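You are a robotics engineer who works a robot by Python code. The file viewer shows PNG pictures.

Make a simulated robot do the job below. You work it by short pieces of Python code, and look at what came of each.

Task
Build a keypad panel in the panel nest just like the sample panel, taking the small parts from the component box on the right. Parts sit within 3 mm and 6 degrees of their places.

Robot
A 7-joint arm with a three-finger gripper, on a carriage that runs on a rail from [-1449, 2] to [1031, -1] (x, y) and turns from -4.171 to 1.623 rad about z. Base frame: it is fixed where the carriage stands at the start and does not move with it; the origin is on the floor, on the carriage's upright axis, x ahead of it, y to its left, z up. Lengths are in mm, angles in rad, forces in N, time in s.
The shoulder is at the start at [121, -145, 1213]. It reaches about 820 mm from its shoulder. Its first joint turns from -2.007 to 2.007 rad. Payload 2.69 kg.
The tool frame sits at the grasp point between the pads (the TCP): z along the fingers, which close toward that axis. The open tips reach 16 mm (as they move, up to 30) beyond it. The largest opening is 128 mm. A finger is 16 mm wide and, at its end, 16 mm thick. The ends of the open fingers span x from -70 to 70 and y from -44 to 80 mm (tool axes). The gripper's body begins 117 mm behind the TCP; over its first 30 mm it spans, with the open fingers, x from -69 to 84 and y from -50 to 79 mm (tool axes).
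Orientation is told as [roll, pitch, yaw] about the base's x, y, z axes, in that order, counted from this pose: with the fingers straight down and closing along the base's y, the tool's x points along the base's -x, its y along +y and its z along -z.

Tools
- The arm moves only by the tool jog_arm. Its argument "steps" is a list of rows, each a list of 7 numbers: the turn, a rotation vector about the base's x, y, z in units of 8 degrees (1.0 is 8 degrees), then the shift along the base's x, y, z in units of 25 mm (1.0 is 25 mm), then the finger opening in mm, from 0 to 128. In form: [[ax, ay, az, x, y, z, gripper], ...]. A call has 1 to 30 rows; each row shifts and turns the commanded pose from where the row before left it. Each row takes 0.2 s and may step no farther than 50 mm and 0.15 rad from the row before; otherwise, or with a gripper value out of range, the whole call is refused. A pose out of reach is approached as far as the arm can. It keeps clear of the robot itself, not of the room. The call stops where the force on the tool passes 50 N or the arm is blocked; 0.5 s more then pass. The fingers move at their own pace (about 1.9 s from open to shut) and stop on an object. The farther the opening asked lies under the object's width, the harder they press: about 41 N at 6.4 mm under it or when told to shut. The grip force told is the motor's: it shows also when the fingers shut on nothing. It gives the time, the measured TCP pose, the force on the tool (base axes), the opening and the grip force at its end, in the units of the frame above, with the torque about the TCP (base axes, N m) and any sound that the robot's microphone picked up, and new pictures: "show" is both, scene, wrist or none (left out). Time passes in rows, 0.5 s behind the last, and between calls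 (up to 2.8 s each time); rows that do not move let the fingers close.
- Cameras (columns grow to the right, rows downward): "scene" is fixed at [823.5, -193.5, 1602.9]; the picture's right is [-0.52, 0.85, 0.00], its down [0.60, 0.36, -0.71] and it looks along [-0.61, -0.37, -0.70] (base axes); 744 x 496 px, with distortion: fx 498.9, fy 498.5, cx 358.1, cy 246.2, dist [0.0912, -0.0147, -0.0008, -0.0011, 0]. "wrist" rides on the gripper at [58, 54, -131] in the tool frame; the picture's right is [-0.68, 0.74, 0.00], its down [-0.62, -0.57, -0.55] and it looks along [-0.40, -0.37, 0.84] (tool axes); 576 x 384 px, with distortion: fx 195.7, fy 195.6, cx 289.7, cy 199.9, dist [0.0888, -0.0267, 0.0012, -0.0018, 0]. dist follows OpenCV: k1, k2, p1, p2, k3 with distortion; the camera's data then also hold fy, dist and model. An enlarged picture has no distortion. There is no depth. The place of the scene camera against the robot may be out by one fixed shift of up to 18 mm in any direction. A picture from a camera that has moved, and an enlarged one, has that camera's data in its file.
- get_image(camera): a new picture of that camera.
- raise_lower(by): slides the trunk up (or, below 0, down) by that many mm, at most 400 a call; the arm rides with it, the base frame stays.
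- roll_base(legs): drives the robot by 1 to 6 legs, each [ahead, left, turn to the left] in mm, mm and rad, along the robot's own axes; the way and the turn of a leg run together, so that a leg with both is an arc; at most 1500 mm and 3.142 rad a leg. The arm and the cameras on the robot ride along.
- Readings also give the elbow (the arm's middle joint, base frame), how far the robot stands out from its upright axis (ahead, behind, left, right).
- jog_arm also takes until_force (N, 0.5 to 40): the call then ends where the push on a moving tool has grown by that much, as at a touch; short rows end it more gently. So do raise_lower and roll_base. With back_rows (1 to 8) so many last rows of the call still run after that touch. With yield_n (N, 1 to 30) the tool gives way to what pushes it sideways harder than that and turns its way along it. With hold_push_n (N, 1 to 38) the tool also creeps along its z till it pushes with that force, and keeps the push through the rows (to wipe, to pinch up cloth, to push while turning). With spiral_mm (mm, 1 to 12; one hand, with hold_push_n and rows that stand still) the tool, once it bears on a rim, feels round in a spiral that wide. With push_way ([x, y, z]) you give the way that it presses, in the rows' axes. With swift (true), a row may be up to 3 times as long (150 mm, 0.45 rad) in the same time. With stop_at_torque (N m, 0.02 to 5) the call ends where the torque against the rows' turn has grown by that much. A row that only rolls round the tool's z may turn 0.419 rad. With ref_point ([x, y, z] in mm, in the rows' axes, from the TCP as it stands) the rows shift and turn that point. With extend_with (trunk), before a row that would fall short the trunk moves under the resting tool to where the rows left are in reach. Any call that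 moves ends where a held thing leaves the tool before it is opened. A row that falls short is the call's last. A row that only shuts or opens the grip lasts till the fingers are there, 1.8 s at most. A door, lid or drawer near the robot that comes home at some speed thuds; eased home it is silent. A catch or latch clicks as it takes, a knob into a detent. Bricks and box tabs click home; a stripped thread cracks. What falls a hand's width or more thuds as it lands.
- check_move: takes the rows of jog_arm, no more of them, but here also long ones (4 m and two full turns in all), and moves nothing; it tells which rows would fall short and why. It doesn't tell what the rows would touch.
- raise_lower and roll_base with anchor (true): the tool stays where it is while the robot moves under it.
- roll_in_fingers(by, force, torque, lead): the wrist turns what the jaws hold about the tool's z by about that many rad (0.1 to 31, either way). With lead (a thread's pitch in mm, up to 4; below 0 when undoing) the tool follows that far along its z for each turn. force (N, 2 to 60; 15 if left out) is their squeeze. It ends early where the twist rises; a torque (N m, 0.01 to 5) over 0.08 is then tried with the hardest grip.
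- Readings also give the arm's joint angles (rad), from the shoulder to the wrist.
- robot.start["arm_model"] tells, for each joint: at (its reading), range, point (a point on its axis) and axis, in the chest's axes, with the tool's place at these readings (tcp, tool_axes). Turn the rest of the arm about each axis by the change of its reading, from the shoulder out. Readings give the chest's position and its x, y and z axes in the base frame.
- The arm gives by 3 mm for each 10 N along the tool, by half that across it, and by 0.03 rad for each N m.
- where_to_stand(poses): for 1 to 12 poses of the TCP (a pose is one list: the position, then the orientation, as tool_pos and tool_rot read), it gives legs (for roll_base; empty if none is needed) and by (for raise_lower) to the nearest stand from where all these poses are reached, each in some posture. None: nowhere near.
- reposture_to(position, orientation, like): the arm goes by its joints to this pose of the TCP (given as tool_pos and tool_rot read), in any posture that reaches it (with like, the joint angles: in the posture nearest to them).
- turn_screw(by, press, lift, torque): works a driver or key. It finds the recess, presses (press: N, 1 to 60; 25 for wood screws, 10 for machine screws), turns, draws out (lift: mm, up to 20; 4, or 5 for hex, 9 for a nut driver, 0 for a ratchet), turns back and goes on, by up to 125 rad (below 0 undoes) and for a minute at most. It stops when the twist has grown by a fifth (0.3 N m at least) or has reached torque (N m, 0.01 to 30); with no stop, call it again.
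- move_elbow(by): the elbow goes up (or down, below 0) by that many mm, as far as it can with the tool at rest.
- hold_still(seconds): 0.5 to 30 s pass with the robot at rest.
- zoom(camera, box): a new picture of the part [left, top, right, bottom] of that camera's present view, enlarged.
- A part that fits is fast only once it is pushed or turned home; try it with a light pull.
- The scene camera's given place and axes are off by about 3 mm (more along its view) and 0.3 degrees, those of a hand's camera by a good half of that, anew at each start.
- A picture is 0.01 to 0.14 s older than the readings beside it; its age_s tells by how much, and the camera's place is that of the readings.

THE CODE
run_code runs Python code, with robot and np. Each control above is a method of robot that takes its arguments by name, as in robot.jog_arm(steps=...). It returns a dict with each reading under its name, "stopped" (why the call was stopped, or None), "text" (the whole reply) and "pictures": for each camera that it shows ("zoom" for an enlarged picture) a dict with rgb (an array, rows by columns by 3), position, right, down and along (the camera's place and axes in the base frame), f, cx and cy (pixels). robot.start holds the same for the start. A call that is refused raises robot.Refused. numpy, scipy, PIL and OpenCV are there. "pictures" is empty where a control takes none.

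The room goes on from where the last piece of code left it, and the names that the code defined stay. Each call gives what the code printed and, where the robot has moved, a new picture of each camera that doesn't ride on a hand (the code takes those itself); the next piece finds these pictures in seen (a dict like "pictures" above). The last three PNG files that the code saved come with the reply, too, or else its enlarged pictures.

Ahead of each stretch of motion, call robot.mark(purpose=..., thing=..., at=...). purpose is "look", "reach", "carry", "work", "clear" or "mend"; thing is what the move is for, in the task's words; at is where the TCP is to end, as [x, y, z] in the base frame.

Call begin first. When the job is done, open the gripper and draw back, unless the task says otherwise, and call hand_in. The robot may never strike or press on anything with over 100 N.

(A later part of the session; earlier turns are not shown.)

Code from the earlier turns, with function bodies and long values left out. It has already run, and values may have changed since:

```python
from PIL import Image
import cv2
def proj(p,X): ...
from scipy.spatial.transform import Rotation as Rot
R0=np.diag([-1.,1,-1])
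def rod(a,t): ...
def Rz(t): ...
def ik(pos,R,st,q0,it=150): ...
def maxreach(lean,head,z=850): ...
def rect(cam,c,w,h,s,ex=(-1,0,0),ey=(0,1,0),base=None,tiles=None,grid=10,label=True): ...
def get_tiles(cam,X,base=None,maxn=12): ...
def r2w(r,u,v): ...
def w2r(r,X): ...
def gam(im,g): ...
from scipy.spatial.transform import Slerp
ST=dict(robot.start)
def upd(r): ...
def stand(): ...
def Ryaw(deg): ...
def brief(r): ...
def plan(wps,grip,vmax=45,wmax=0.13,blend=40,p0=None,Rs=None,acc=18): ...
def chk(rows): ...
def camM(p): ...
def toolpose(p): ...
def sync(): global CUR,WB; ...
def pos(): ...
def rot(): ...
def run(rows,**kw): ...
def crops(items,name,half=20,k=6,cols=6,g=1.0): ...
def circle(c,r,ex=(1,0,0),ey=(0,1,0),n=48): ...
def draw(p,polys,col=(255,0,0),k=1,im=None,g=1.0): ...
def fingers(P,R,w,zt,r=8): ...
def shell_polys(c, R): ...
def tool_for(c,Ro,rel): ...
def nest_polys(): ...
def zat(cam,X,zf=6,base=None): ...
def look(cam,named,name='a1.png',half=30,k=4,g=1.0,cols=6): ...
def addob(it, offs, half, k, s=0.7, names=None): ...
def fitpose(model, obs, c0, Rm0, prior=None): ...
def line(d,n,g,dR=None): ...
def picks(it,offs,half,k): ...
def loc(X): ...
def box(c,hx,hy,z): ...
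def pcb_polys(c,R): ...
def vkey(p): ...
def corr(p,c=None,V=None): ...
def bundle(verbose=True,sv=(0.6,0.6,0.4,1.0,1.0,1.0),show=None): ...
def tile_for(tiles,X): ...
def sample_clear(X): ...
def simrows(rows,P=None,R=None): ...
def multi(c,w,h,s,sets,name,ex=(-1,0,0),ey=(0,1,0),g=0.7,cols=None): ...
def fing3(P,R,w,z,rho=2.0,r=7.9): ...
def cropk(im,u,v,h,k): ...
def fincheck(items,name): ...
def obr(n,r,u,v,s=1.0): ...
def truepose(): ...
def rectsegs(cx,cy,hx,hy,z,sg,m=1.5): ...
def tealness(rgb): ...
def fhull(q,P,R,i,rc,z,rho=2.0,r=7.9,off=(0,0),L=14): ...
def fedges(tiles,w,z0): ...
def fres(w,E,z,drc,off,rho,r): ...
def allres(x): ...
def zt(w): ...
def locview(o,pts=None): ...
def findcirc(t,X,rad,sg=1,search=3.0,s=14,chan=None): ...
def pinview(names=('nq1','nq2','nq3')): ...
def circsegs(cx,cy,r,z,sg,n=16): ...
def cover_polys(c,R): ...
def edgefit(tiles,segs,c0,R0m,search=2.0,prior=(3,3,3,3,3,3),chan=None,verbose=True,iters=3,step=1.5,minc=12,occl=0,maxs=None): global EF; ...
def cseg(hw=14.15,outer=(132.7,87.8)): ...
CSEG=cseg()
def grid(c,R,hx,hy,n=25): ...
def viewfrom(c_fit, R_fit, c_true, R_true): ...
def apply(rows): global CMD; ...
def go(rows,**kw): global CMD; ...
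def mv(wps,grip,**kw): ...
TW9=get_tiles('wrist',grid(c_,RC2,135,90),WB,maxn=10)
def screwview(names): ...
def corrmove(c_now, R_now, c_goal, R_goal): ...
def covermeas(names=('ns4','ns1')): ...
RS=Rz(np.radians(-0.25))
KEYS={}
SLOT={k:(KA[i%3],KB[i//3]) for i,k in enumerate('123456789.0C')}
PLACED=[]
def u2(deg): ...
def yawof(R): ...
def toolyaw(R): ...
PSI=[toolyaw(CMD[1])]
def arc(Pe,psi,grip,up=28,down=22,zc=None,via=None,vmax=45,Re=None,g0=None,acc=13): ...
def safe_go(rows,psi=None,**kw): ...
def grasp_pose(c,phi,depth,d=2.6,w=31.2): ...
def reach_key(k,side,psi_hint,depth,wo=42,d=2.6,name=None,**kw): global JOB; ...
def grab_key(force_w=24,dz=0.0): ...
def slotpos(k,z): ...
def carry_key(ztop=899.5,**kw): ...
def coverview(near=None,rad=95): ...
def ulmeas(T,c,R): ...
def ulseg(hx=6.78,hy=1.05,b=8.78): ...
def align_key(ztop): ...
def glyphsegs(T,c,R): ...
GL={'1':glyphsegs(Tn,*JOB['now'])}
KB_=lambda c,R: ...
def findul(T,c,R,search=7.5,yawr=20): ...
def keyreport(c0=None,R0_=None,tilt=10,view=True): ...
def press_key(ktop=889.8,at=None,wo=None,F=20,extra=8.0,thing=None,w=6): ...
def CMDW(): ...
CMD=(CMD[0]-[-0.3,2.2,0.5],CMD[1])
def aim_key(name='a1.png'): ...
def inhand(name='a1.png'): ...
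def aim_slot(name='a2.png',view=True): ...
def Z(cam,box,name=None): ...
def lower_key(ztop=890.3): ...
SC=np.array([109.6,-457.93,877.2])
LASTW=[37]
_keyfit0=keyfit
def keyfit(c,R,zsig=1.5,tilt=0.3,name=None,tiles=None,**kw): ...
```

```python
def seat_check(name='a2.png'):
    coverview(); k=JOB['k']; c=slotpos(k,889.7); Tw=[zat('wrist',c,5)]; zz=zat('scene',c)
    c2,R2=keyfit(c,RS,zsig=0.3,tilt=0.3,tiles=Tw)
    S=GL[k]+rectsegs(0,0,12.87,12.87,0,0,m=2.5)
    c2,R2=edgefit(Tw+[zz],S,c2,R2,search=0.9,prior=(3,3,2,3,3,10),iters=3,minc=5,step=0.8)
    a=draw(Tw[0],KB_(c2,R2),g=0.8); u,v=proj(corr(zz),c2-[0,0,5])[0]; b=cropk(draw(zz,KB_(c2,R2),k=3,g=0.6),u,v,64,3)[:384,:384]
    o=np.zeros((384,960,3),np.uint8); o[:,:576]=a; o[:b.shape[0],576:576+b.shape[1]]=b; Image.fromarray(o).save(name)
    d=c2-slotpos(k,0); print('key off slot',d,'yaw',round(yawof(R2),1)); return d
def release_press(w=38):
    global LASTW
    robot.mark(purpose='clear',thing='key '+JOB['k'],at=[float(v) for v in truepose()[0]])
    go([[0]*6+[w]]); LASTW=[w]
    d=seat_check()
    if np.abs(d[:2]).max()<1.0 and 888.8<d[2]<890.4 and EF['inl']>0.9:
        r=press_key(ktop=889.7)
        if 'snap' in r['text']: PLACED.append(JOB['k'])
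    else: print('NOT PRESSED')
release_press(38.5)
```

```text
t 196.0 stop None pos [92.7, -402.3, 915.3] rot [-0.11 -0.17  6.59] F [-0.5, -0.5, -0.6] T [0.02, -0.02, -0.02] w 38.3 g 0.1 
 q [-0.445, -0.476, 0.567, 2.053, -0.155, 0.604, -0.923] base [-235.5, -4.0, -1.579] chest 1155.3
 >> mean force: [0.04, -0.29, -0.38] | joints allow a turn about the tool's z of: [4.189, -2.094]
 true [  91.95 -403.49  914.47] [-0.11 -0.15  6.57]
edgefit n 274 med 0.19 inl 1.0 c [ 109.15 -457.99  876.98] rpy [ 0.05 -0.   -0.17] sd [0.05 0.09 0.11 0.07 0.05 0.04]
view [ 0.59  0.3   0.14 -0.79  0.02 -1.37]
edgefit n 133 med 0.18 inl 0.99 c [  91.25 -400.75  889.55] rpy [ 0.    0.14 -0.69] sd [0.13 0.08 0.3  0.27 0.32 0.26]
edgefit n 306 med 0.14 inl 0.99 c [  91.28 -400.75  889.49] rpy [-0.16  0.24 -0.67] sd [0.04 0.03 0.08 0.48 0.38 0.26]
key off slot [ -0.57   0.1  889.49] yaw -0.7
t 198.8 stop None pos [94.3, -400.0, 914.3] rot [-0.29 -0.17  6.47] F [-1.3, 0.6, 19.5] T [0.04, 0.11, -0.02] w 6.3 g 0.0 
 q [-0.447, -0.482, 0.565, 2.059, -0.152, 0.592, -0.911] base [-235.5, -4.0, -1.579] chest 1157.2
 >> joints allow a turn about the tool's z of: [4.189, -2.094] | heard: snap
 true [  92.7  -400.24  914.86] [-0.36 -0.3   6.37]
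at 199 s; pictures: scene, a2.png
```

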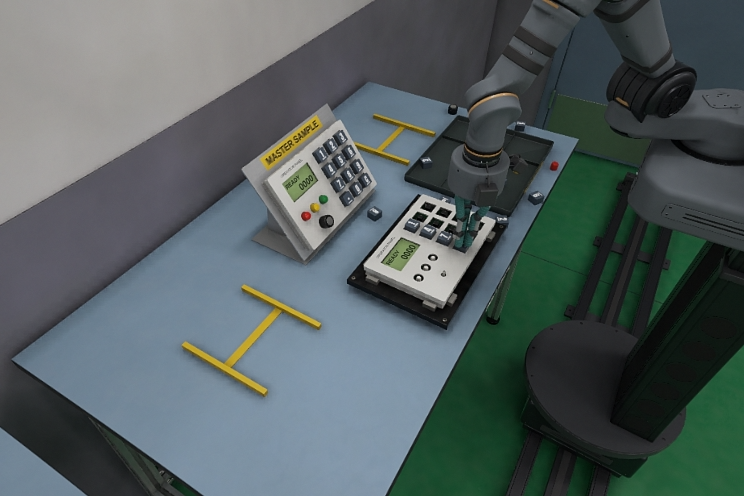

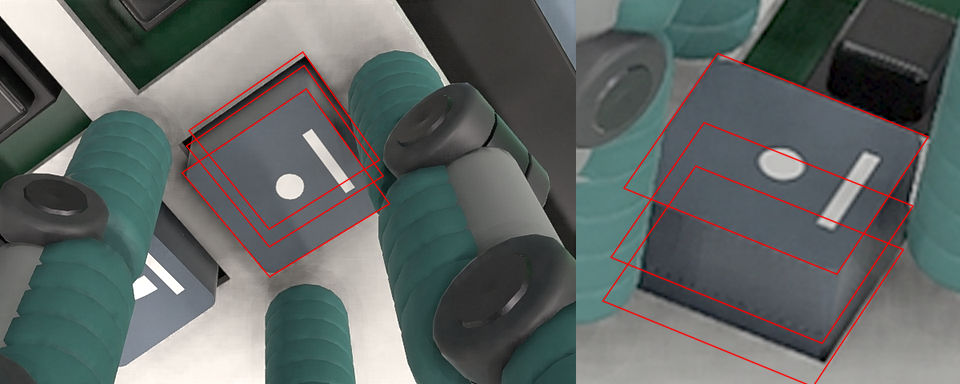

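```python
def Rlean(lean,az,psi):
    return rod(np.array([-np.sin(np.radians(az)),np.cos(np.radians(az)),0]),np.radians(lean))@Ryaw(psi)
def samp2(X):
    X=np.atleast_2d(X); yf=np.where(X[:,2]<885,-658,-658-(X[:,2]-885)*0.674)
    d=np.c_[np.maximum(-38-X[:,0],X[:,0]-266),np.maximum((X[:,1]-yf)*0.83,-826-X[:,1]),X[:,2]-1025]
    return np.where(d.max(1)>0,np.linalg.norm(np.maximum(d,0),axis=1),d.max(1))
FD=[R0.T@u2(a) for a in (90,210,330)]   # finger directions, tool frame
def handpts(w):
    out=[]; th=np.linspace(0,2*np.pi,24,endpoint=False); ring=np.c_[np.cos(th),np.sin(th),0*th]; r=w/2+8; z=zt(w)
    for f in FD:
        for s in np.linspace(0,1,6): out.append(f*(r+s*(30.5-r))+[0,0,z-s*71]+ring*(8 if s<0.5 else 13))
        for zz_ in (-60,-80,-100,-117): out.append(f*36+[0,0,zz_]+ring*14)
    for zz_ in range(-117,-300,-15): out.append(np.array([0,0,zz_])+ring*50)
    for zz_ in (-118,-150): out.append(np.array([58,54,zz_])+ring*26)
    return np.vstack(out)
def pinch_pose(c,lean,az,depth=11,w=32.3,k=2,roll=0):
    psi=az+180-(90+120*k)+roll; psi=(psi+180)%360-180; R=Rlean(lean,az,psi)
    mid=-FD[k]*(w/2+8)/2+[0,0,zt(w)-6]      # between the pair, 6 mm above their ends
    return c-[0,0,depth-6]-R@mid,R,psi
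cC=KEYS['C'][0]; print(KEYS['C'],ST['joint angles'])
for lean,az in [(38,130),(40,132),(42,128),(42,132),(45,125),(45,130),(50,122),(50,126)]:
    P,R,psi=pinch_pose(cC,lean,az); X=P+handpts(42)@R.T; W=P-280*R[:,2]
    o=[]
    for st in [(-235.5,-1.579,1156),(-170,-1.579,1100)]:
        q,e,er=ik(P,R,st,[-0.27,0.09,1.13,1.0,-0.3,1.1,-1.2]); o+=[round(e,1),np.round(q,2)]
    print(lean,az,psi,'TCP',P,'wrist',W,'clear',round(samp2(X).min(),1),'lowest',round(X[:,2].min(),1),*o)
```

```text
(array([ -27.47, -867.06,  838.7 ]), np.float64(15.579605561322)) [-0.447, -0.482, 0.565, 2.059, -0.152, 0.592, -0.911]
38 130 -20 TCP [ -30.55 -863.4   859.43] wrist [-141.35 -731.35 1080.07] clear -14.4 lowest 822.3 1.0 [-0.15  0.    1.59  0.27  0.27  0.88 -1.59] 0.1 [-0.06  0.02  1.31  0.66  0.4   0.83 -1.78]
40 132 -18 TCP [ -31.27 -862.85  859.25] wrist [-151.7  -729.09 1073.74] clear -12.6 lowest 822.2 0.1 [-0.13 -0.    1.54  0.41  0.41  0.79 -1.73] 0.0 [-0.04  0.01  1.31  0.7   0.5   0.81 -1.9 ]
42 128 -22 TCP [ -31.51 -861.89  859.03] wrist [-146.86 -714.25 1067.11] clear -14.7 lowest 822.1 0.0 [-0.11 -0.05  1.42  0.73  0.69  0.54 -1.83] 0.0 [-0.04 -0.    1.23  0.91  0.71  0.63 -1.97]
42 132 -18 TCP [ -31.86 -862.19  859.03] wrist [-157.23 -722.95 1067.11] clear -13.5 lowest 822.1 0.0 [-0.11 -0.03  1.48  0.59  0.61  0.67 -1.86] 0.0 [-0.03 -0.    1.28  0.8   0.63  0.74 -2.  ]
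45 125 -25 TCP [ -31.99 -860.61  858.65] wrist [-145.56 -698.43 1056.64] clear -16.3 lowest 821.9 0.0 [-0.01 -0.18  1.37  0.9   1.06  0.38 -2.07] 0.0 [-0.   -0.06  1.18  1.07  1.02  0.49 -2.17]
45 130 -20 TCP [ -32.54 -861.03  858.65] wrist [-159.8  -709.36 1056.64] clear -14.3 lowest 821.9 0.0 [-0.05 -0.1   1.41  0.8   0.93  0.51 -2.08] 0.0 [-0.   -0.03  1.23  0.96  0.89  0.62 -2.18]
50 122 -28 TCP [ -32.79 -858.56  857.87] wrist [-146.45 -676.66 1037.85] clear -17.4 lowest 821.7 0.0 [ 0.34 -0.64  1.43  0.84  1.44  0.23 -2.25] 0.0 [ 0.2  -0.34  1.17  1.19  1.61  0.38 -2.63]
50 126 -24 TCP [ -33.37 -858.95  857.87] wrist [-159.44 -685.43 1037.85] clear -16.3 lowest 821.7 0.0 [ 0.21 -0.45  1.41  0.9   1.48  0.35 -2.44] 0.0 [ 0.1  -0.17  1.18  1.16  1.43  0.49 -2.59]
at 199 s; pictures: none, as the robot has not moved
```

```python
t=Z('scene',[225,95,405,275],'a1.png')
L=[np.array([[x,-824,z],[x,-676,z]]) for x in (-37,264) for z in (820.7,828)]+[np.array([[x,-680,830],[x,-811,1023]]) for x in (-37,264)]
Image.fromarray(draw(t,L,k=2,g=0.8)).save('a1.png')
for n in ['TW0','TW1','TW2','TWs','TWP','TWN','TW5','TW6','TW7','TC','TW8','TW9','TW10','TWL']:
    T_=globals()[n]; T_=T_ if isinstance(T_,list) else [T_]
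    try:
        for i,t_ in enumerate(T_):
            q=corr(t_); u,v=proj(q,cC)[0]; H,W=t_['rgb'].shape[:2]
            if 0<u<W and 0<v<H and (cC-q['position'])@q['along']>0: print(n,i,round(u),round(v),q['position'],t_.get('f'))
    except Exception as e: print(n,e)
```

```text
TW0 6 259 231 [ -86.46 -374.29 1265.24] 1191.7
TW2 'right'
TWs 0 168 339 [ 127.58 -393.91 1167.95] 947.5
TWs 1 166 16 [ 127.58 -393.91 1167.95] 961.2
TC 6 259 231 [ -86.46 -374.29 1265.24] 1191.7
TW9 5 511 381 [-292.63 -668.19 1026.4 ] 600.2
at 199 s; pictures: a1.png
```

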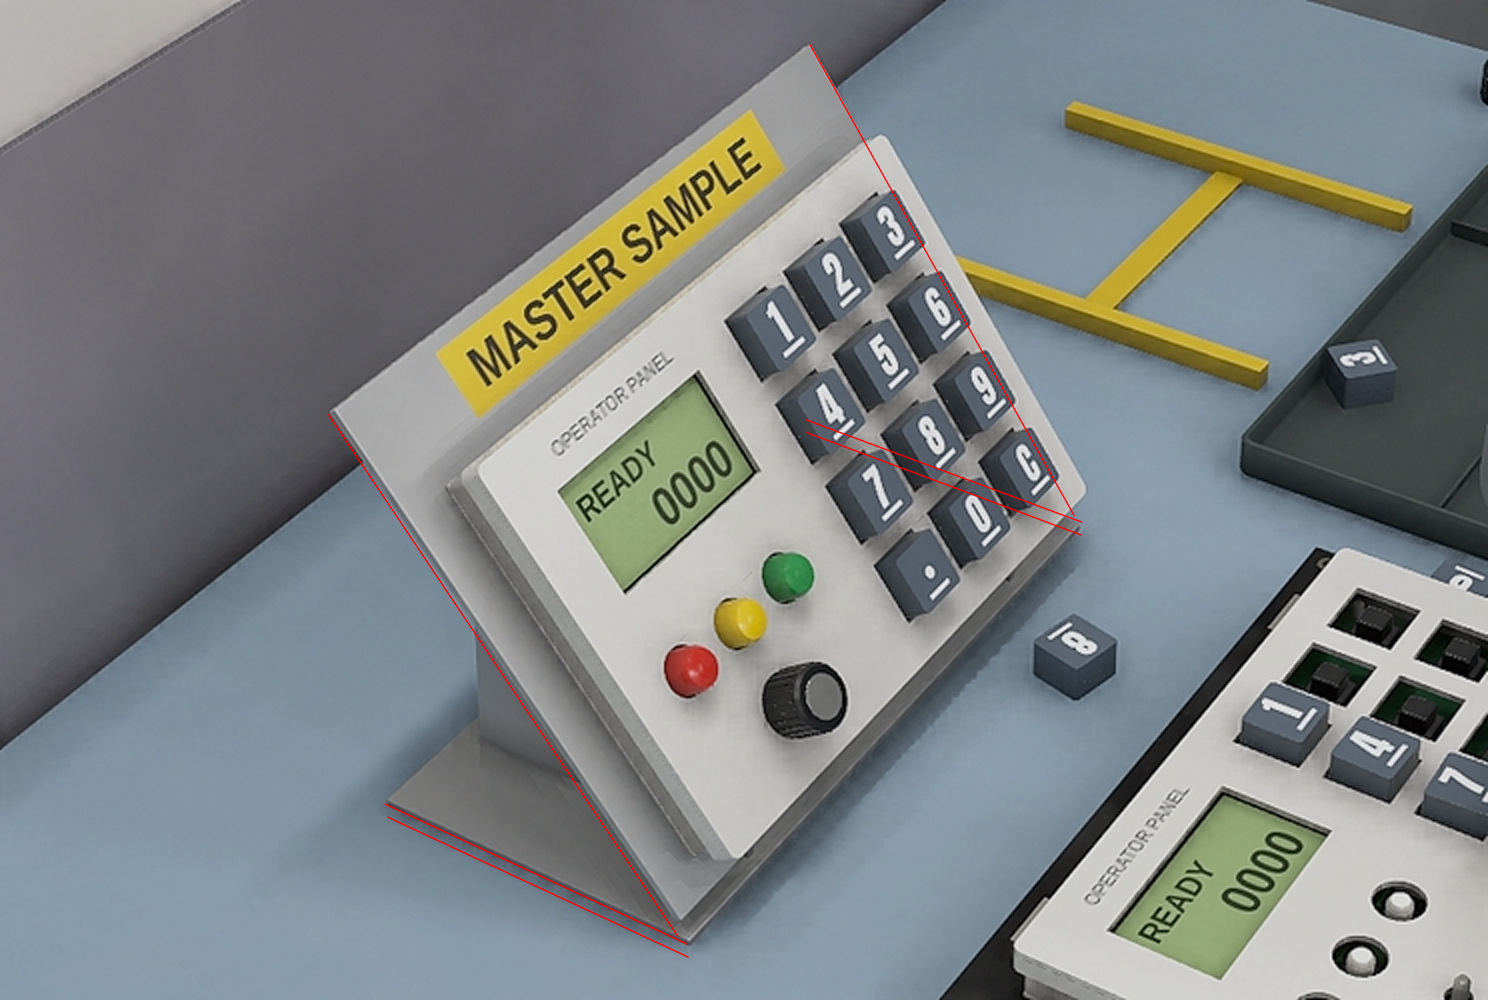

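```python
Image.fromarray(draw(TW9[5],L+KB_(cC,Rz(np.radians(15.6))),k=2,g=0.8)).save('a1.png')
def sbox(X,c,A,h):
    d=np.abs((X-c)@A)-h; return np.where(d.max(1)>0,np.linalg.norm(np.maximum(d,0),axis=1),d.max(1))
e_up=np.array([0,-131,193.]); Lp=np.linalg.norm(e_up); e_up/=Lp; e_n=np.array([0,e_up[2],-e_up[1]]); AS=np.c_[[1,0,0],e_up,e_n]; pm=np.array([113.5,-745.5,926.5])
def samp3(X):
    X=np.atleast_2d(X)
    return np.min([sbox(X,np.array([113.5,-750,824.5]),np.eye(3),np.array([151,75,4])),sbox(X,pm-3*e_n,AS,np.array([151,Lp/2+2,5])),sbox(X,pm-16*e_up+14*e_n,AS,np.array([133,93,14])),sbox(X,pm-16*e_up+35*e_n,AS,np.array([113,72,8])),sbox(X,np.array([113.5,-775,875]),np.eye(3),np.array([108,45,50]))],0)
for lean,az in [(36,130),(38,128),(38,132),(40,125),(40,130),(42,124),(42,128),(42,132),(45,122),(45,126),(45,130),(50,122),(50,126)]:
    P,R,psi=pinch_pose(cC,lean,az,depth=9); H=handpts(42); X=P+H@R.T; W=P-280*R[:,2]; d=samp3(X)
    o=[]
    for st in [(-235.5,-1.579,1156)]:
        q,e,er=ik(P,R,st,[-0.27,0.09,1.13,1.0,-0.3,1.1,-1.2]); o+=[round(e,1),np.round(q,2)]
    print(lean,az,'TCP',P,'clear',round(d.min(),1),H[d.argmin()].round(),'lowest',round(X[:,2].min(),1),*o)
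```

```text
36 130 TCP [ -29.97 -864.09  861.58] clear -1.4 [ -35.   35. -132.] lowest 824.5 7.1 [-0.18  0.03  1.62  0.18  0.16  0.97 -1.54]
38 128 TCP [ -30.42 -863.3   861.43] clear -3.2 [ -43.   25. -132.] lowest 824.3 0.0 [-0.16  0.01  1.51  0.45  0.33  0.76 -1.57]
38 132 TCP [ -30.67 -863.51  861.43] clear 2.2 [ -43.   25. -132.] lowest 824.3 3.4 [-0.12 -0.02  1.56  0.33  0.31  0.86 -1.65]
40 125 TCP [ -30.73 -862.42  861.25] clear -4.5 [ -43.   25. -132.] lowest 824.2 0.0 [-0.15 -0.01  1.41  0.72  0.54  0.54 -1.64]
40 130 TCP [ -31.12 -862.72  861.25] clear 2.7 [ -43.   25. -132.] lowest 824.2 0.0 [-0.13 -0.01  1.48  0.55  0.48  0.69 -1.72]
42 124 TCP [ -31.14 -861.62  861.03] clear -2.5 [ -43.   25. -132.] lowest 824.1 0.1 [-0.11 -0.06  1.37  0.83  0.75  0.43 -1.78]
42 128 TCP [ -31.51 -861.89  861.03] clear 2.0 [ -35.   35. -117.] lowest 824.1 0.0 [-0.11 -0.04  1.41  0.74  0.69  0.54 -1.83]
42 132 TCP [ -31.86 -862.19  861.03] clear 5.2 [ -35.   35. -117.] lowest 824.1 0.0 [-0.11 -0.03  1.47  0.6   0.61  0.67 -1.86]
45 122 TCP [ -31.65 -860.38  860.65] clear -2.4 [ -25.   43. -117.] lowest 823.9 0.0 [ 0.02 -0.25  1.35  0.94  1.11  0.3  -2.02]
45 126 TCP [ -32.11 -860.69  860.65] clear -0.1 [ -35.   35. -117.] lowest 823.9 0.0 [-0.02 -0.16  1.37  0.89  1.03  0.4  -2.07]
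45 130 TCP [ -32.54 -861.03  860.65] clear 5.4 [ -43.   25. -117.] lowest 823.9 0.0 [-0.05 -0.1   1.4   0.8   0.92  0.51 -2.08]
50 122 TCP [ -32.79 -858.56  859.87] clear -2.6 [ -35.   35. -117.] lowest 823.7 0.0 [ 0.34 -0.64  1.42  0.85  1.44  0.23 -2.25]
50 126 TCP [ -33.37 -858.95  859.87] clear 4.1 [ -43.   25. -117.] lowest 823.7 0.0 [ 0.21 -0.45  1.4   0.91  1.48  0.35 -2.44]
at 199 s; pictures: a1.png
```

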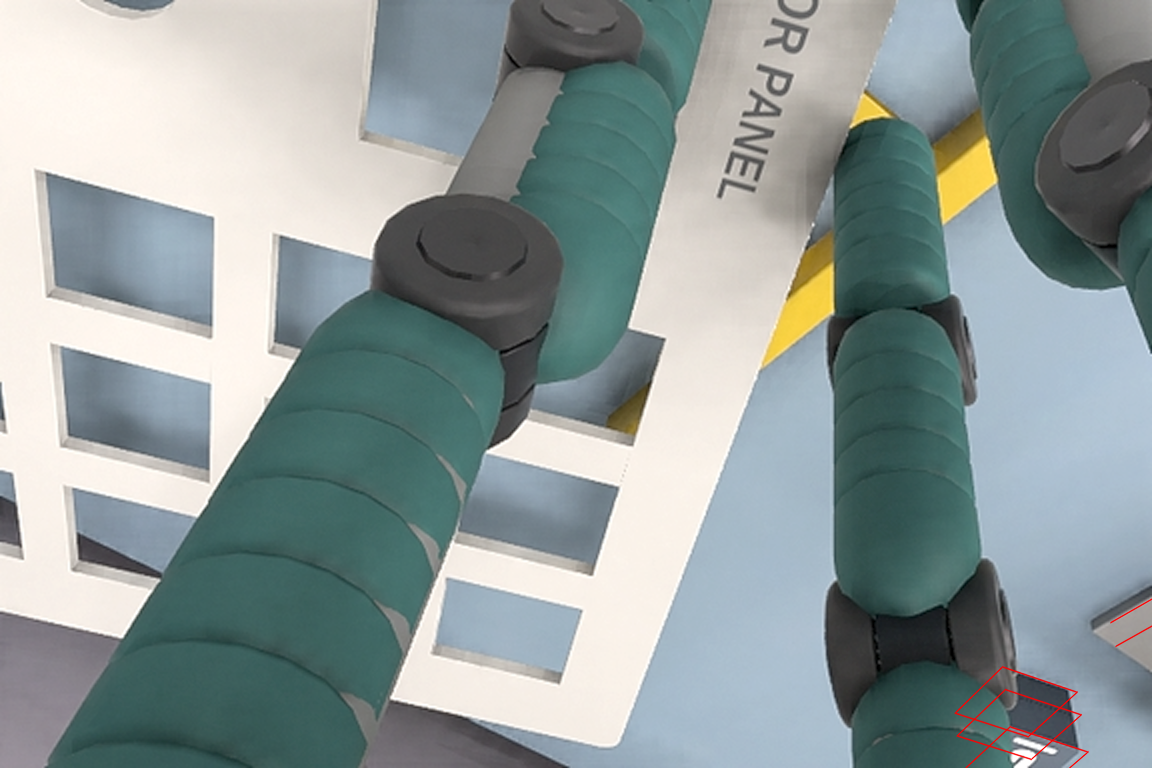

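```python
P,R=truepose(); t=zat('scene',P+[0,0,110],3.3)
th=np.linspace(0,2*np.pi,40); ring=np.c_[np.cos(th),np.sin(th),0*th]
Image.fromarray(draw(t,[P+(np.array([0,0,z])+ring*50)@R.T for z in (-117,-147,-177)]+[P+(np.array([58,54,-131])+ring*26)@R.T],k=2,g=0.7)).save('a1.png')
```

```text
at 199 s; pictures: a1.png
```

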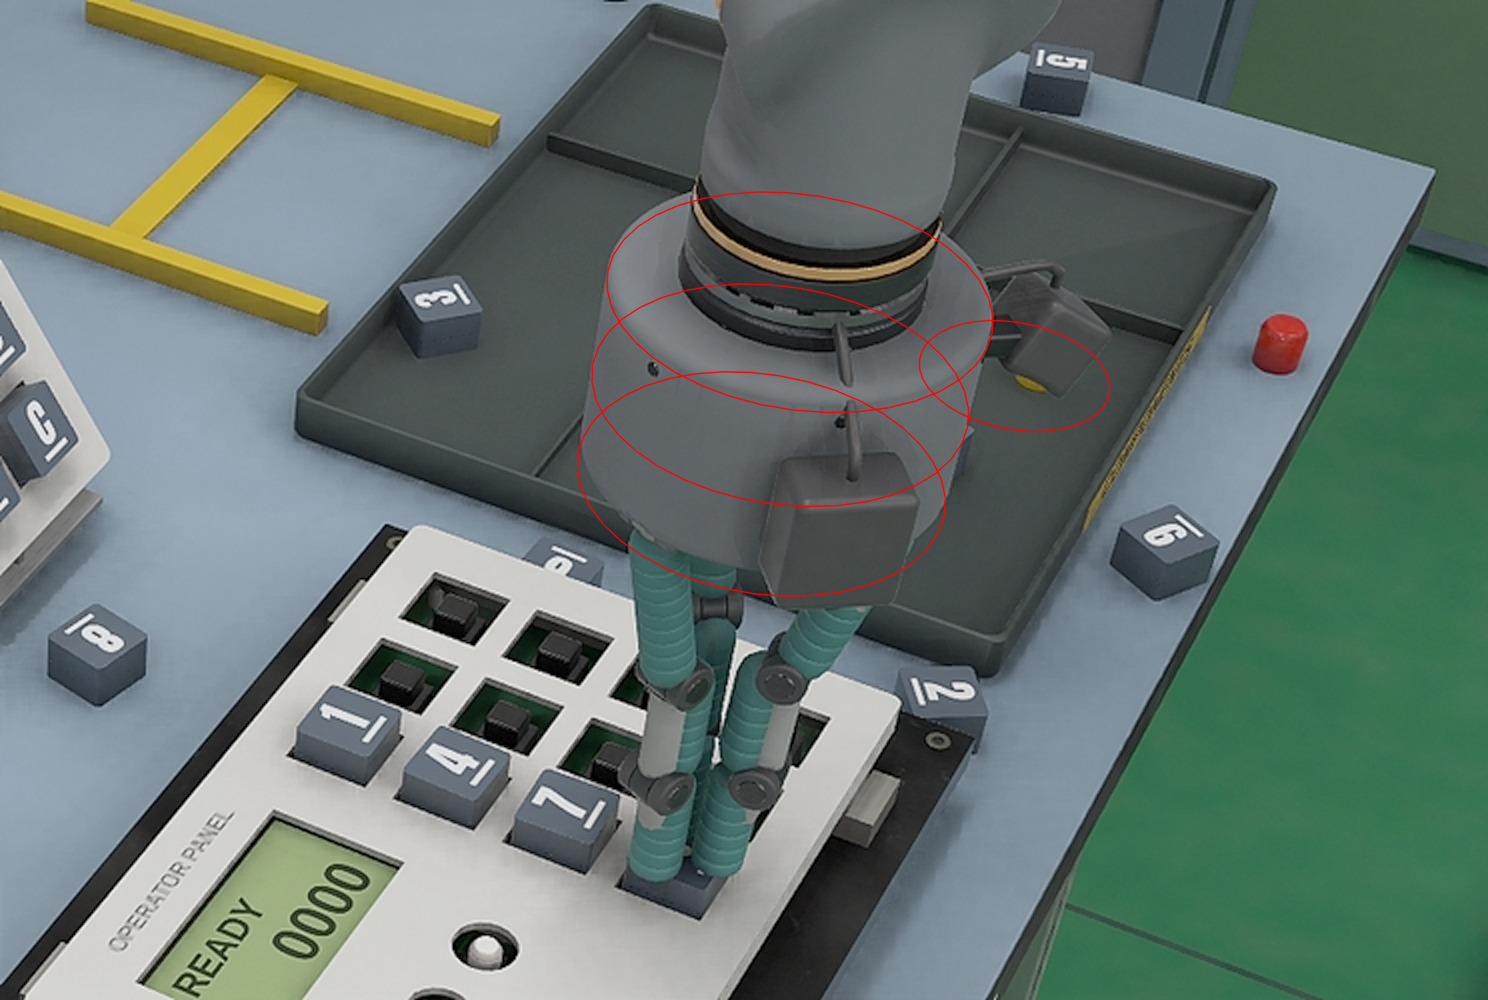

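```python
TB=t; PB,RB=P.copy(),R.copy()
reach_key('9',-90,-121,7.5,up=34)
```

```text
t 203.5 stop None pos [-206.4, -327.6, 877.9] rot [   0.      0.   -120.72] F [0.2, -0.2, 0.2] T [0.05, 0.03, -0.01] w 41.6 g 0.0 
 q [0.995, -1.728, 0.525, 2.464, -0.042, 0.175, 1.22] base [-235.5, -4.0, -1.579] chest 1153.5
 >> joints allow a turn about the tool's z of: [2.094, -4.363]
 true [-205.85 -326.88  878.49] [  -0.06    0.08 -120.88]
edgefit n 136 med 0.08 inl 0.99 c [-202.4  -328.22  838.52] rpy [-0.02 -0.05 59.23] sd [0.17 0.07 0.37 0.27 0.29 0.28]
key [ 1.58 -0.2  -0.18] yaw 0.1 delta [  1.22  -0.01 -18.31] glyph pts 183
at 204 s; pictures: scene, a1.png
```

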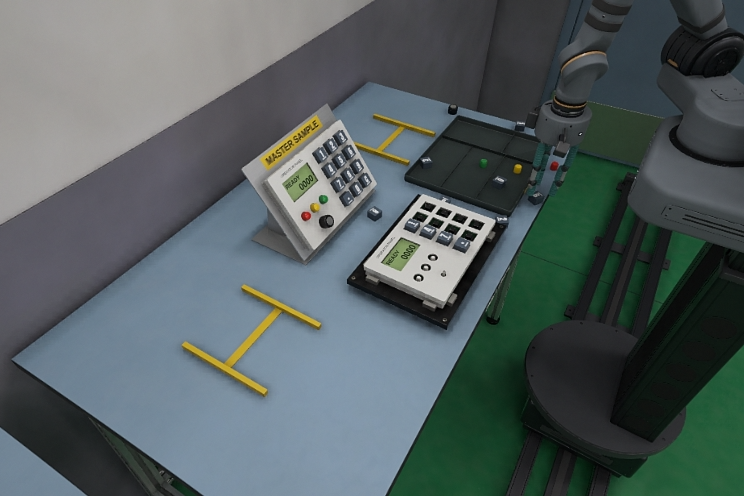

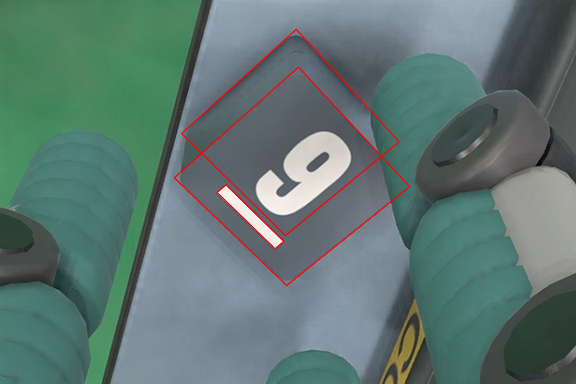

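```python
def panel_check(keys=True):
    global SC,RS,ZP
    ZP=[zat('scene',SC+[-55,0,0],5),zat('scene',SC+[65,0,0],5)]
    hid=[k for k in SLOT if k in PLACED]
    S=[s_ for s_ in CSEG if not any(-36<(s_[0][0]+s_[1][0])/2-SLOT[k][0]<16 and -22<(s_[0][1]+s_[1][1])/2-SLOT[k][1]<16 for k in hid)]
    S+=sum([circsegs(a,20,10,0,-1) for a,n in zip((39.8,71.6,103.4),('green','yellow','red')) if n not in PLACED],[])
    c2,R2=edgefit(ZP,S,SC,RS,search=2,prior=(3,3,0.01,0.05,0.05,1),iters=3,minc=15,step=1,occl=1,verbose=False); print('panel shift',c2-SC,'yaw',round(yawof(R2),2),EF['n'],EF['inl'])
    SC=np.r_[c2[:2],877.2]; RS=Rz(np.radians(yawof(R2)))
    if keys:
        for k in hid:
            c=slotpos(k,888.5)+[-0.3,0.2,0]
            c2,R2=edgefit(ZP,GL.get(k,[])+rectsegs(0,0,12.87,12.87,0,0,m=2.5),c,RS,search=1.3,prior=(0.05,1,3,0.1,0.1,3),iters=3,minc=5,step=0.8,verbose=False); print(' key',k,c2-slotpos(k,0),'yaw',round(yawof(R2),1),EF['n'])
panel_check()
JOB['gw']=24.5
grab_key(24.5)
```

```text
panel shift [-0.03 -0.12  0.  ] yaw -0.21 827 1.0
 key 1 [ -0.3    0.6  888.46] yaw 0.3 222
 key 4 [ -0.3    0.51 888.44] yaw -2.1 266
 key 7 [ -0.3    0.45 888.61] yaw 1.9 242
 key . [ -0.3    0.43 888.79] yaw -1.2 182
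t 204.8 stop None pos [-204.9, -327.2, 859.5] rot [   0.      0.11 -120.72] F [0.5, 0.2, 0.1] T [-0.01, 0.0, -0.02] w 41.6 g 0.0 
 q [1.161, -1.871, 0.644, 2.34, -0.033, 0.183, 1.185] base [-235.5, -4.0, -1.579] chest 1155.9
 >> joints allow a turn about the tool's z of: [2.094, -6.283]
 true [-205.41 -328.05  861.01] [  -0.06    0.05 -120.71]
t 210.1 stop None pos [-204.8, -327.2, 859.4] rot [   0.      0.11 -120.72] F [-0.4, 0.8, -0.6] T [0.01, -0.02, 0.02] w 31.0 g 24.5 
 q [1.161, -1.871, 0.644, 2.34, -0.033, 0.182, 1.183] base [-235.5, -4.0, -1.579] chest 1155.7
 >> mean force: [0.02, -0.08, -0.03] | joints allow a turn about the tool's z of: [2.094, -6.283]
 true [-205.4  -328.05  860.9 ] [  -0.05    0.06 -120.71]
edgefit n 108 med 0.18 inl 0.98 c [-204.25 -327.7   840.37] rpy [ 0.04 -0.04 59.87] sd [0.25 0.08 0.5  0.29 0.3  0.36]
edgefit n 234 med 0.03 inl 0.99 c [-204.26 -327.67  840.26] rpy [ 0.22  0.01 60.07] sd [0.28 0.09 0.57 0.56 0.63 0.31]
in hand: offset [  0.78   0.91 -20.64] depth 8.5 turn 0.8 w 31.0 F 24.5
at 210 s; pictures: scene, a1.png
```

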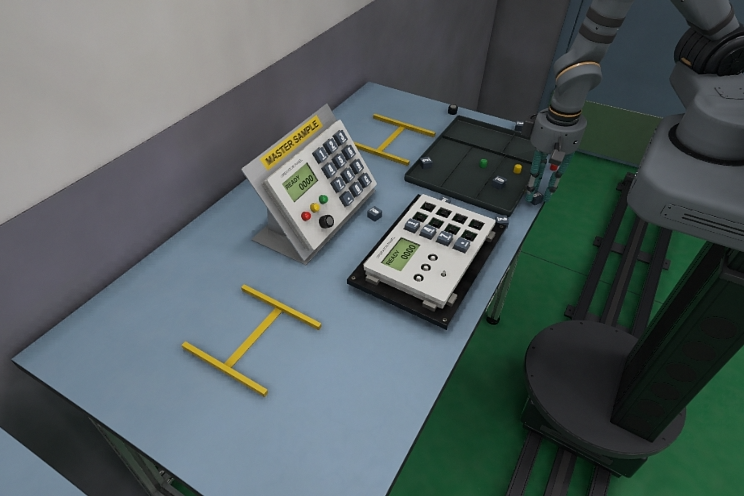

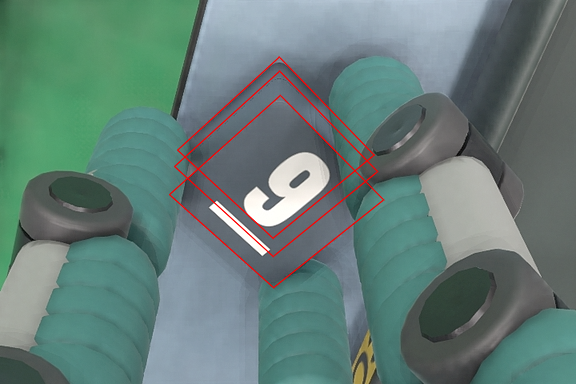

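```python
carry_key(ztop=899.5)
```

```text
t 213.0 stop None pos [12.7, -437.5, 918.4] rot [ -0.06  -0.11 179.11] F [0.7, 0.3, -0.4] T [-0.04, 0.01, -0.01] w 31.0 g 24.0 
 q [0.585, -1.525, 0.775, 1.564, -0.25, 0.939, 2.274] base [-235.5, -4.0, -1.579] chest 1154.7
 >> joints allow a turn about the tool's z of: [0.698, -5.236]
 true [  10.97 -439.07  919.59] [ -0.01  -0.07 179.18]
edgefit n 202 med 0.25 inl 0.98 c [ 109.11 -457.88  876.99] rpy [-0.11  0.22  0.01] sd [0.06 0.13 0.15 0.13 0.09 0.06]
view [-0.33 -0.35 -0.02  1.99 -3.89 -3.85]
edgefit n 121 med 0.24 inl 1.0 c [  11.91 -439.37  898.  ] rpy [ 0.28 -0.18 -0.29] sd [0.17 0.18 0.46 0.28 0.32 0.28]
wrist only {'n': 247, 'med': 0.21746451723503324, 'inl': 1.0, 'sd': array([0.21, 0.2 , 0.55, 0.61, 0.63, 0.27])}
slip in hand [-0.33  0.3  -0.78] -0.0
KEY base off stem [  0.57  -0.5  880.04] rpy [ 0.56 -0.34 -0.32] cmd-true [-0.61  1.12  0.68]
at 215 s; pictures: scene, a2.png
```

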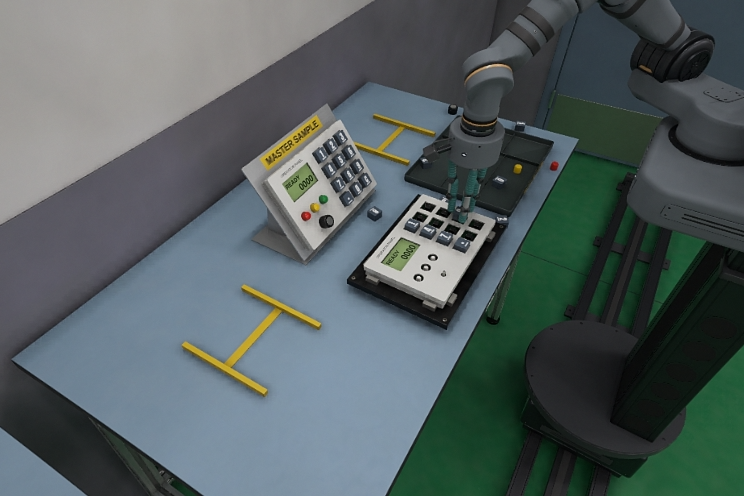

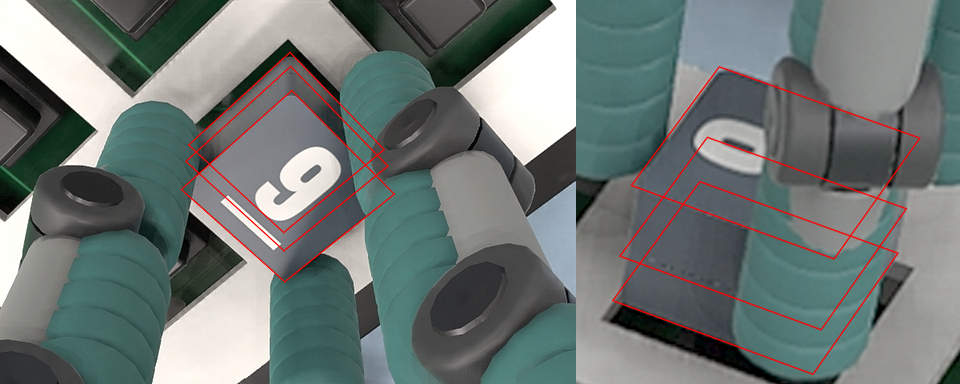

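```python
r=lower_key(ztop=892.3)
aim_slot()
```

```text
t 218.2 stop None pos [11.1, -437.2, 916.1] rot [ -0.06   0.   179.11] F [1.3, 0.3, 1.9] T [0.0, -0.05, 0.0] w 31.0 g 24.0 
 q [0.59, -1.531, 0.782, 1.567, -0.243, 0.922, 2.276] base [-235.4, -4.0, -1.579] chest 1154.8
 >> joints allow a turn about the tool's z of: [0.698, -5.236]
 true [  10.42 -437.69  915.76] [ -0.06   0.01 179.12]
edgefit n 203 med 0.27 inl 0.99 c [ 109.63 -456.76  877.43] rpy [-0.14  0.1  -0.  ] sd [0.06 0.11 0.13 0.13 0.09 0.05]
view [-0.47 -1.54 -0.39  2.37 -1.74 -3.56]
edgefit n 116 med 0.23 inl 0.98 c [  10.92 -439.13  893.95] rpy [ 0.51 -0.25 -0.4 ] sd [0.1  0.11 0.26 0.33 0.28 0.28]
wrist only {'n': 244, 'med': 0.2262046672206063, 'inl': 0.9959016393442623, 'sd': array([0.21, 0.2 , 0.56, 0.62, 0.65, 0.27])}
slip in hand [ 0.04 -0.02  0.07] 0.0
KEY base off stem [ -0.41  -0.3  876.05] rpy [ 0.45 -0.26 -0.32] cmd-true [-0.2  1.4 -1. ]
at 220 s; pictures: scene, a2.png
```

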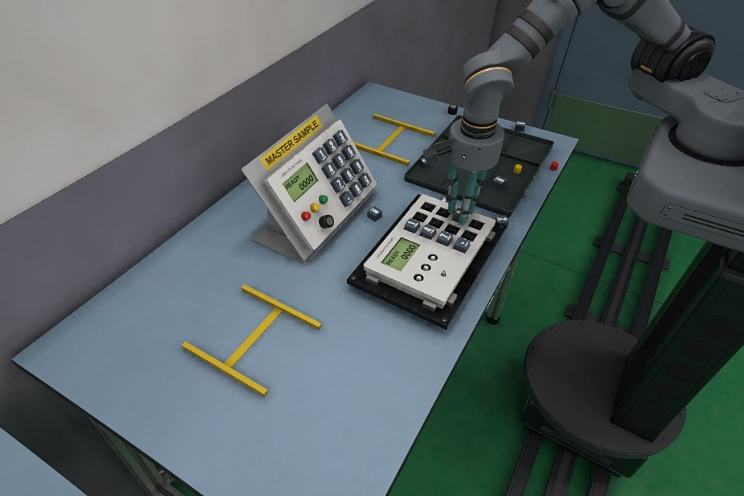

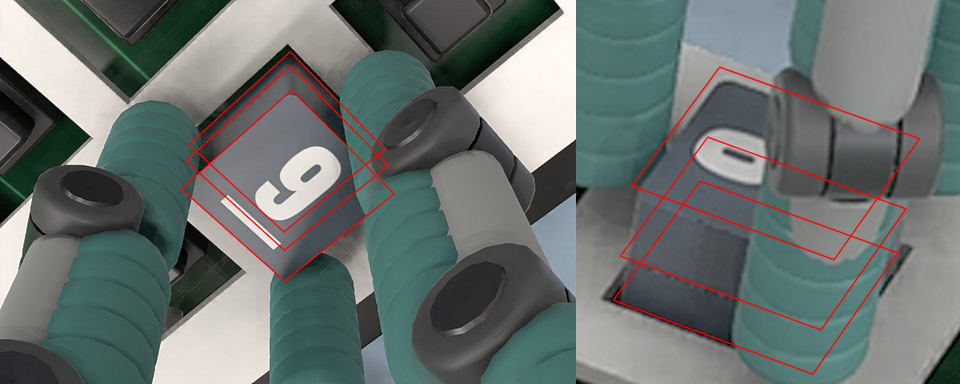

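```python
release_press(38)
```

```text
t 220.8 stop None pos [10.4, -437.6, 914.7] rot [ -0.06   0.   179.11] F [-0.4, -0.3, -0.7] T [0.01, 0.01, 0.0] w 37.6 g 0.0 
 q [0.593, -1.534, 0.784, 1.571, -0.241, 0.916, 2.278] base [-235.5, -4.0, -1.579] chest 1154.7
 >> mean force: [0.37, 0.02, 0.15] | joints allow a turn about the tool's z of: [0.698, -5.236]
 true [   9.5  -437.77  914.32] [ -0.09  -0.02 179.16]
edgefit n 173 med 0.22 inl 0.98 c [ 109.62 -457.08  877.19] rpy [-0.1   0.14  0.06] sd [0.1  0.13 0.14 0.13 0.1  0.06]
view [-0.62 -1.07 -0.16  1.81 -2.47 -4.75]
edgefit n 158 med 0.23 inl 1.0 c [  11.24 -438.76  889.72] rpy [ 0.05 -0.07  1.81] sd [0.09 0.09 0.23 0.26 0.27 0.24]
edgefit n 408 med 0.24 inl 1.0 c [  11.23 -438.74  889.59] rpy [0.42 0.26 1.78] sd [0.04 0.04 0.09 0.37 0.37 0.23]
key off slot [ -0.42  -0.04 889.59] yaw 1.8
t 223.8 stop None pos [11.7, -437.8, 915.0] rot [  0.06   0.17 179.22] F [-1.1, 0.5, 16.6] T [0.04, 0.07, 0.0] w 4.3 g 1.1 
 q [0.586, -1.527, 0.787, 1.567, -0.241, 0.915, 2.279] base [-235.5, -4.0, -1.579] chest 1155.7
 >> joints allow a turn about the tool's z of: [0.698, -5.236] | heard: snap
 true [  11.44 -438.05  915.83] [  0.12   0.17 179.14]
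at 224 s; pictures: scene, a2.png
```

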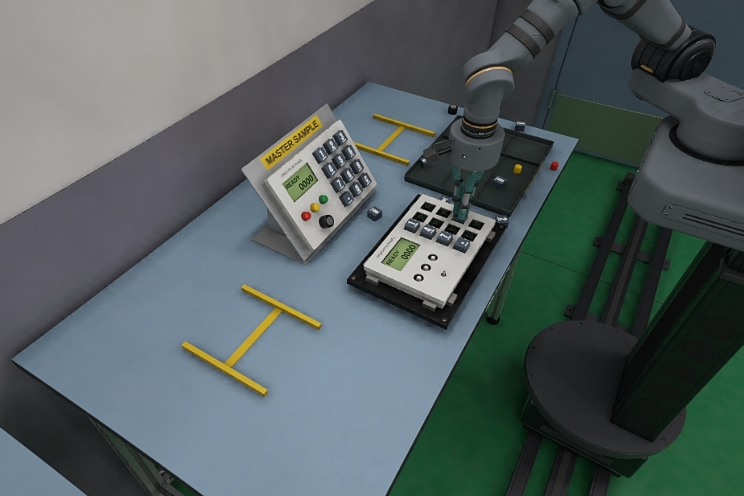

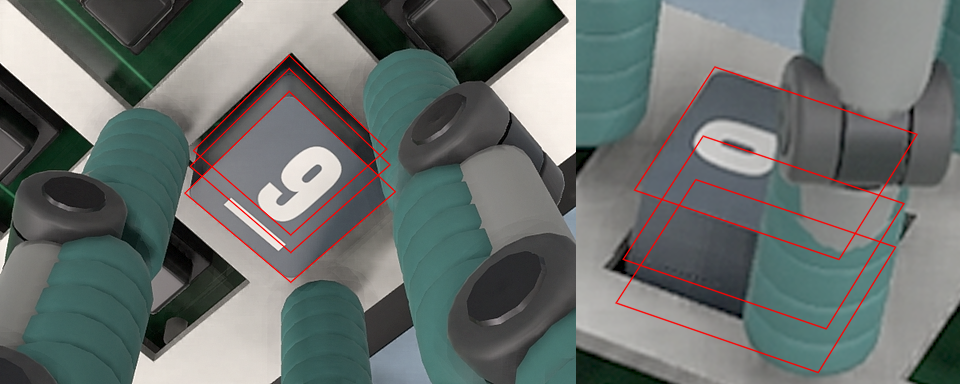

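```python
print(PLACED)
_hp=handpts
def handpts(w):
    d=R0.T@u2(30); e=R0.T@u2(120)
    B=np.array([d*r+e*s+[0,0,z] for r in (50,60,72) for s in (-18,0,18) for z in (-112,-135,-158,-175)])
    return np.vstack([_hp(w),B])
def pinch2(c,lean,az,dep=10.8,s=6.5,w=42.3,k=1):
    psi=az+180-(90+120*k); R=Rlean(lean,az,psi)
    mid=-FD[k]*(w/2+8)/2+[0,0,zt(w)]
    return c-[0,0,dep]-s*u2(az)-R@mid,R
for lean,az in [(42,134),(44,134),(44,137),(46,135),(46,138),(48,136)]:
    P,R=pinch2(cC,lean,az); H=handpts(48); X=P+H@R.T; d=samp3(X)
    q,e,er=ik(P,R,(-235.5,-1.579,1156),[-0.27,0.09,1.13,1.0,-0.3,1.1,2.2])
    print(lean,az,'TCP',P,'clear',round(d.min(),1),H[d.argmin()].round(),'lowest',round(X[:,2].min(),1),round(e,1),np.round(q,2))
```

```text
['1', '4', '7', '.', '9']
42 134 TCP [ -29.14 -865.34  859.57] clear 7.9 [ -13.  -48. -117.] lowest 821.6 0.3 [-0.12  0.    1.62  0.27  0.42  0.86  2.41]
44 134 TCP [ -29.91 -864.54  859.24] clear 9.3 [ -13.  -48. -117.] lowest 821.4 0.1 [-0.2   0.11  1.52  0.53  0.65  0.74  2.21]
44 137 TCP [ -30.03 -864.68  859.24] clear 13.1 [-35. -18.  15.] lowest 821.4 1.2 [-0.1   0.    1.63  0.27  0.5   0.88  2.29]
46 135 TCP [ -30.72 -863.82  858.87] clear 12.5 [  -0.  -50. -117.] lowest 821.1 0.0 [-0.2   0.12  1.51  0.59  0.78  0.72  2.07]
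46 138 TCP [ -30.88 -863.99  858.87] clear 12.5 [-35. -18.  15.] lowest 821.1 0.1 [-0.12  0.03  1.61  0.35  0.62  0.85  2.16]
48 136 TCP [ -31.55 -863.13  858.46] clear 12.8 [-35. -18.  15.] lowest 820.9 0.0 [-0.19  0.13  1.5   0.63  0.89  0.71  1.94]
at 224 s; pictures: none, as the robot has not moved
```

```python
LN,AZ=45,134
PG,RG=pinch2(cC,LN,AZ,dep=10.3); ax=-RG[:,2]
PH=PG+30*ax
R_0=CMD[1]; sl=Slerp([0,1],Rot.from_matrix([R_0,RG]))
wps=[(CMD[0]+[0,0,34],sl(0.02).as_matrix()),(np.array([-30,-490,965.]),sl(0.2).as_matrix()),(np.array([-135,-690,950.]),sl(0.8).as_matrix()),(PH+75*ax+[-6,0,-8],RG),(PH,RG)]
rows=mv(wps,[6,48,48,48,48],vmax=45,wmax=0.14,blend=[22,70,70,35],acc=12)
sim=simrows(rows,CMD[0],CMD[1]); H=handpts(48)
print([ (round(samp3(P+H@R.T).min()),round((P+H@R.T)[:,2].min())) for P,R in sim])
r=chk(rows)
```

```text
[(183, 886), (182, 905), (170, 918), (150, 925), (130, 926), (114, 923), (103, 919), (84, 916), (72, 913), (62, 910), (48, 906), (35, 899), (38, 892), (34, 876), (27, 858), (19, 847), (16, 843)]
17 rows: every row is in reach
at 224 s; pictures: scene
```

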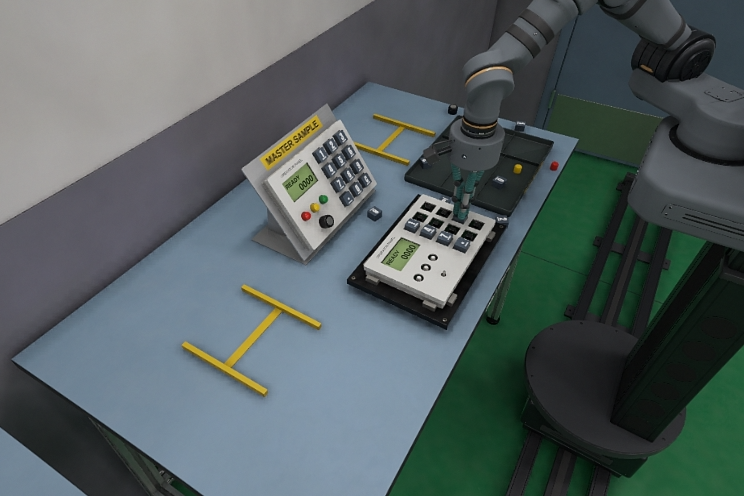

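```python
JOB=dict(k='C',gw=26)
robot.mark(purpose='reach',thing='key C',at=[float(v) for v in PG])
r=go(rows); PSI[0]=-256
Image.fromarray(draw(WB,L+KB_(cC,Rz(np.radians(15.6))),k=2,g=0.9)).save('a2.png')
T=[zat('wrist',cC,5)]
c2,R2=keyfit(cC,Rz(np.radians(15.6)),name='a1.png',tiles=T,zsig=1.0,search=6); print(c2-cC,yawof(R2))
```

```text
t 227.7 stop None pos [-45.6, -845.7, 878.4] rot [-26.64  37.7   94.48] F [0.8, -0.2, -1.2] T [-0.05, 0.05, 0.02] w 48.6 g 0.1 
 q [0.346, -0.564, 1.442, 0.642, 0.709, 0.597, 2.307] base [-235.5, -4.0, -1.579] chest 1158.1
 >> joints allow a turn about the tool's z of: [1.047, -5.585]
 true [ -47.53 -847.66  879.72] [-26.71  37.74  94.73]
edgefit n 161 med 0.19 inl 0.99 c [ -28.35 -868.86  839.33] rpy [ 0.01  0.07 15.46] sd [0.36 0.07 0.43 0.25 0.26 0.3 ]
[-0.87 -1.8   0.63] 15.455236339578388
at 228 s; pictures: scene, a2.png, a1.png
```

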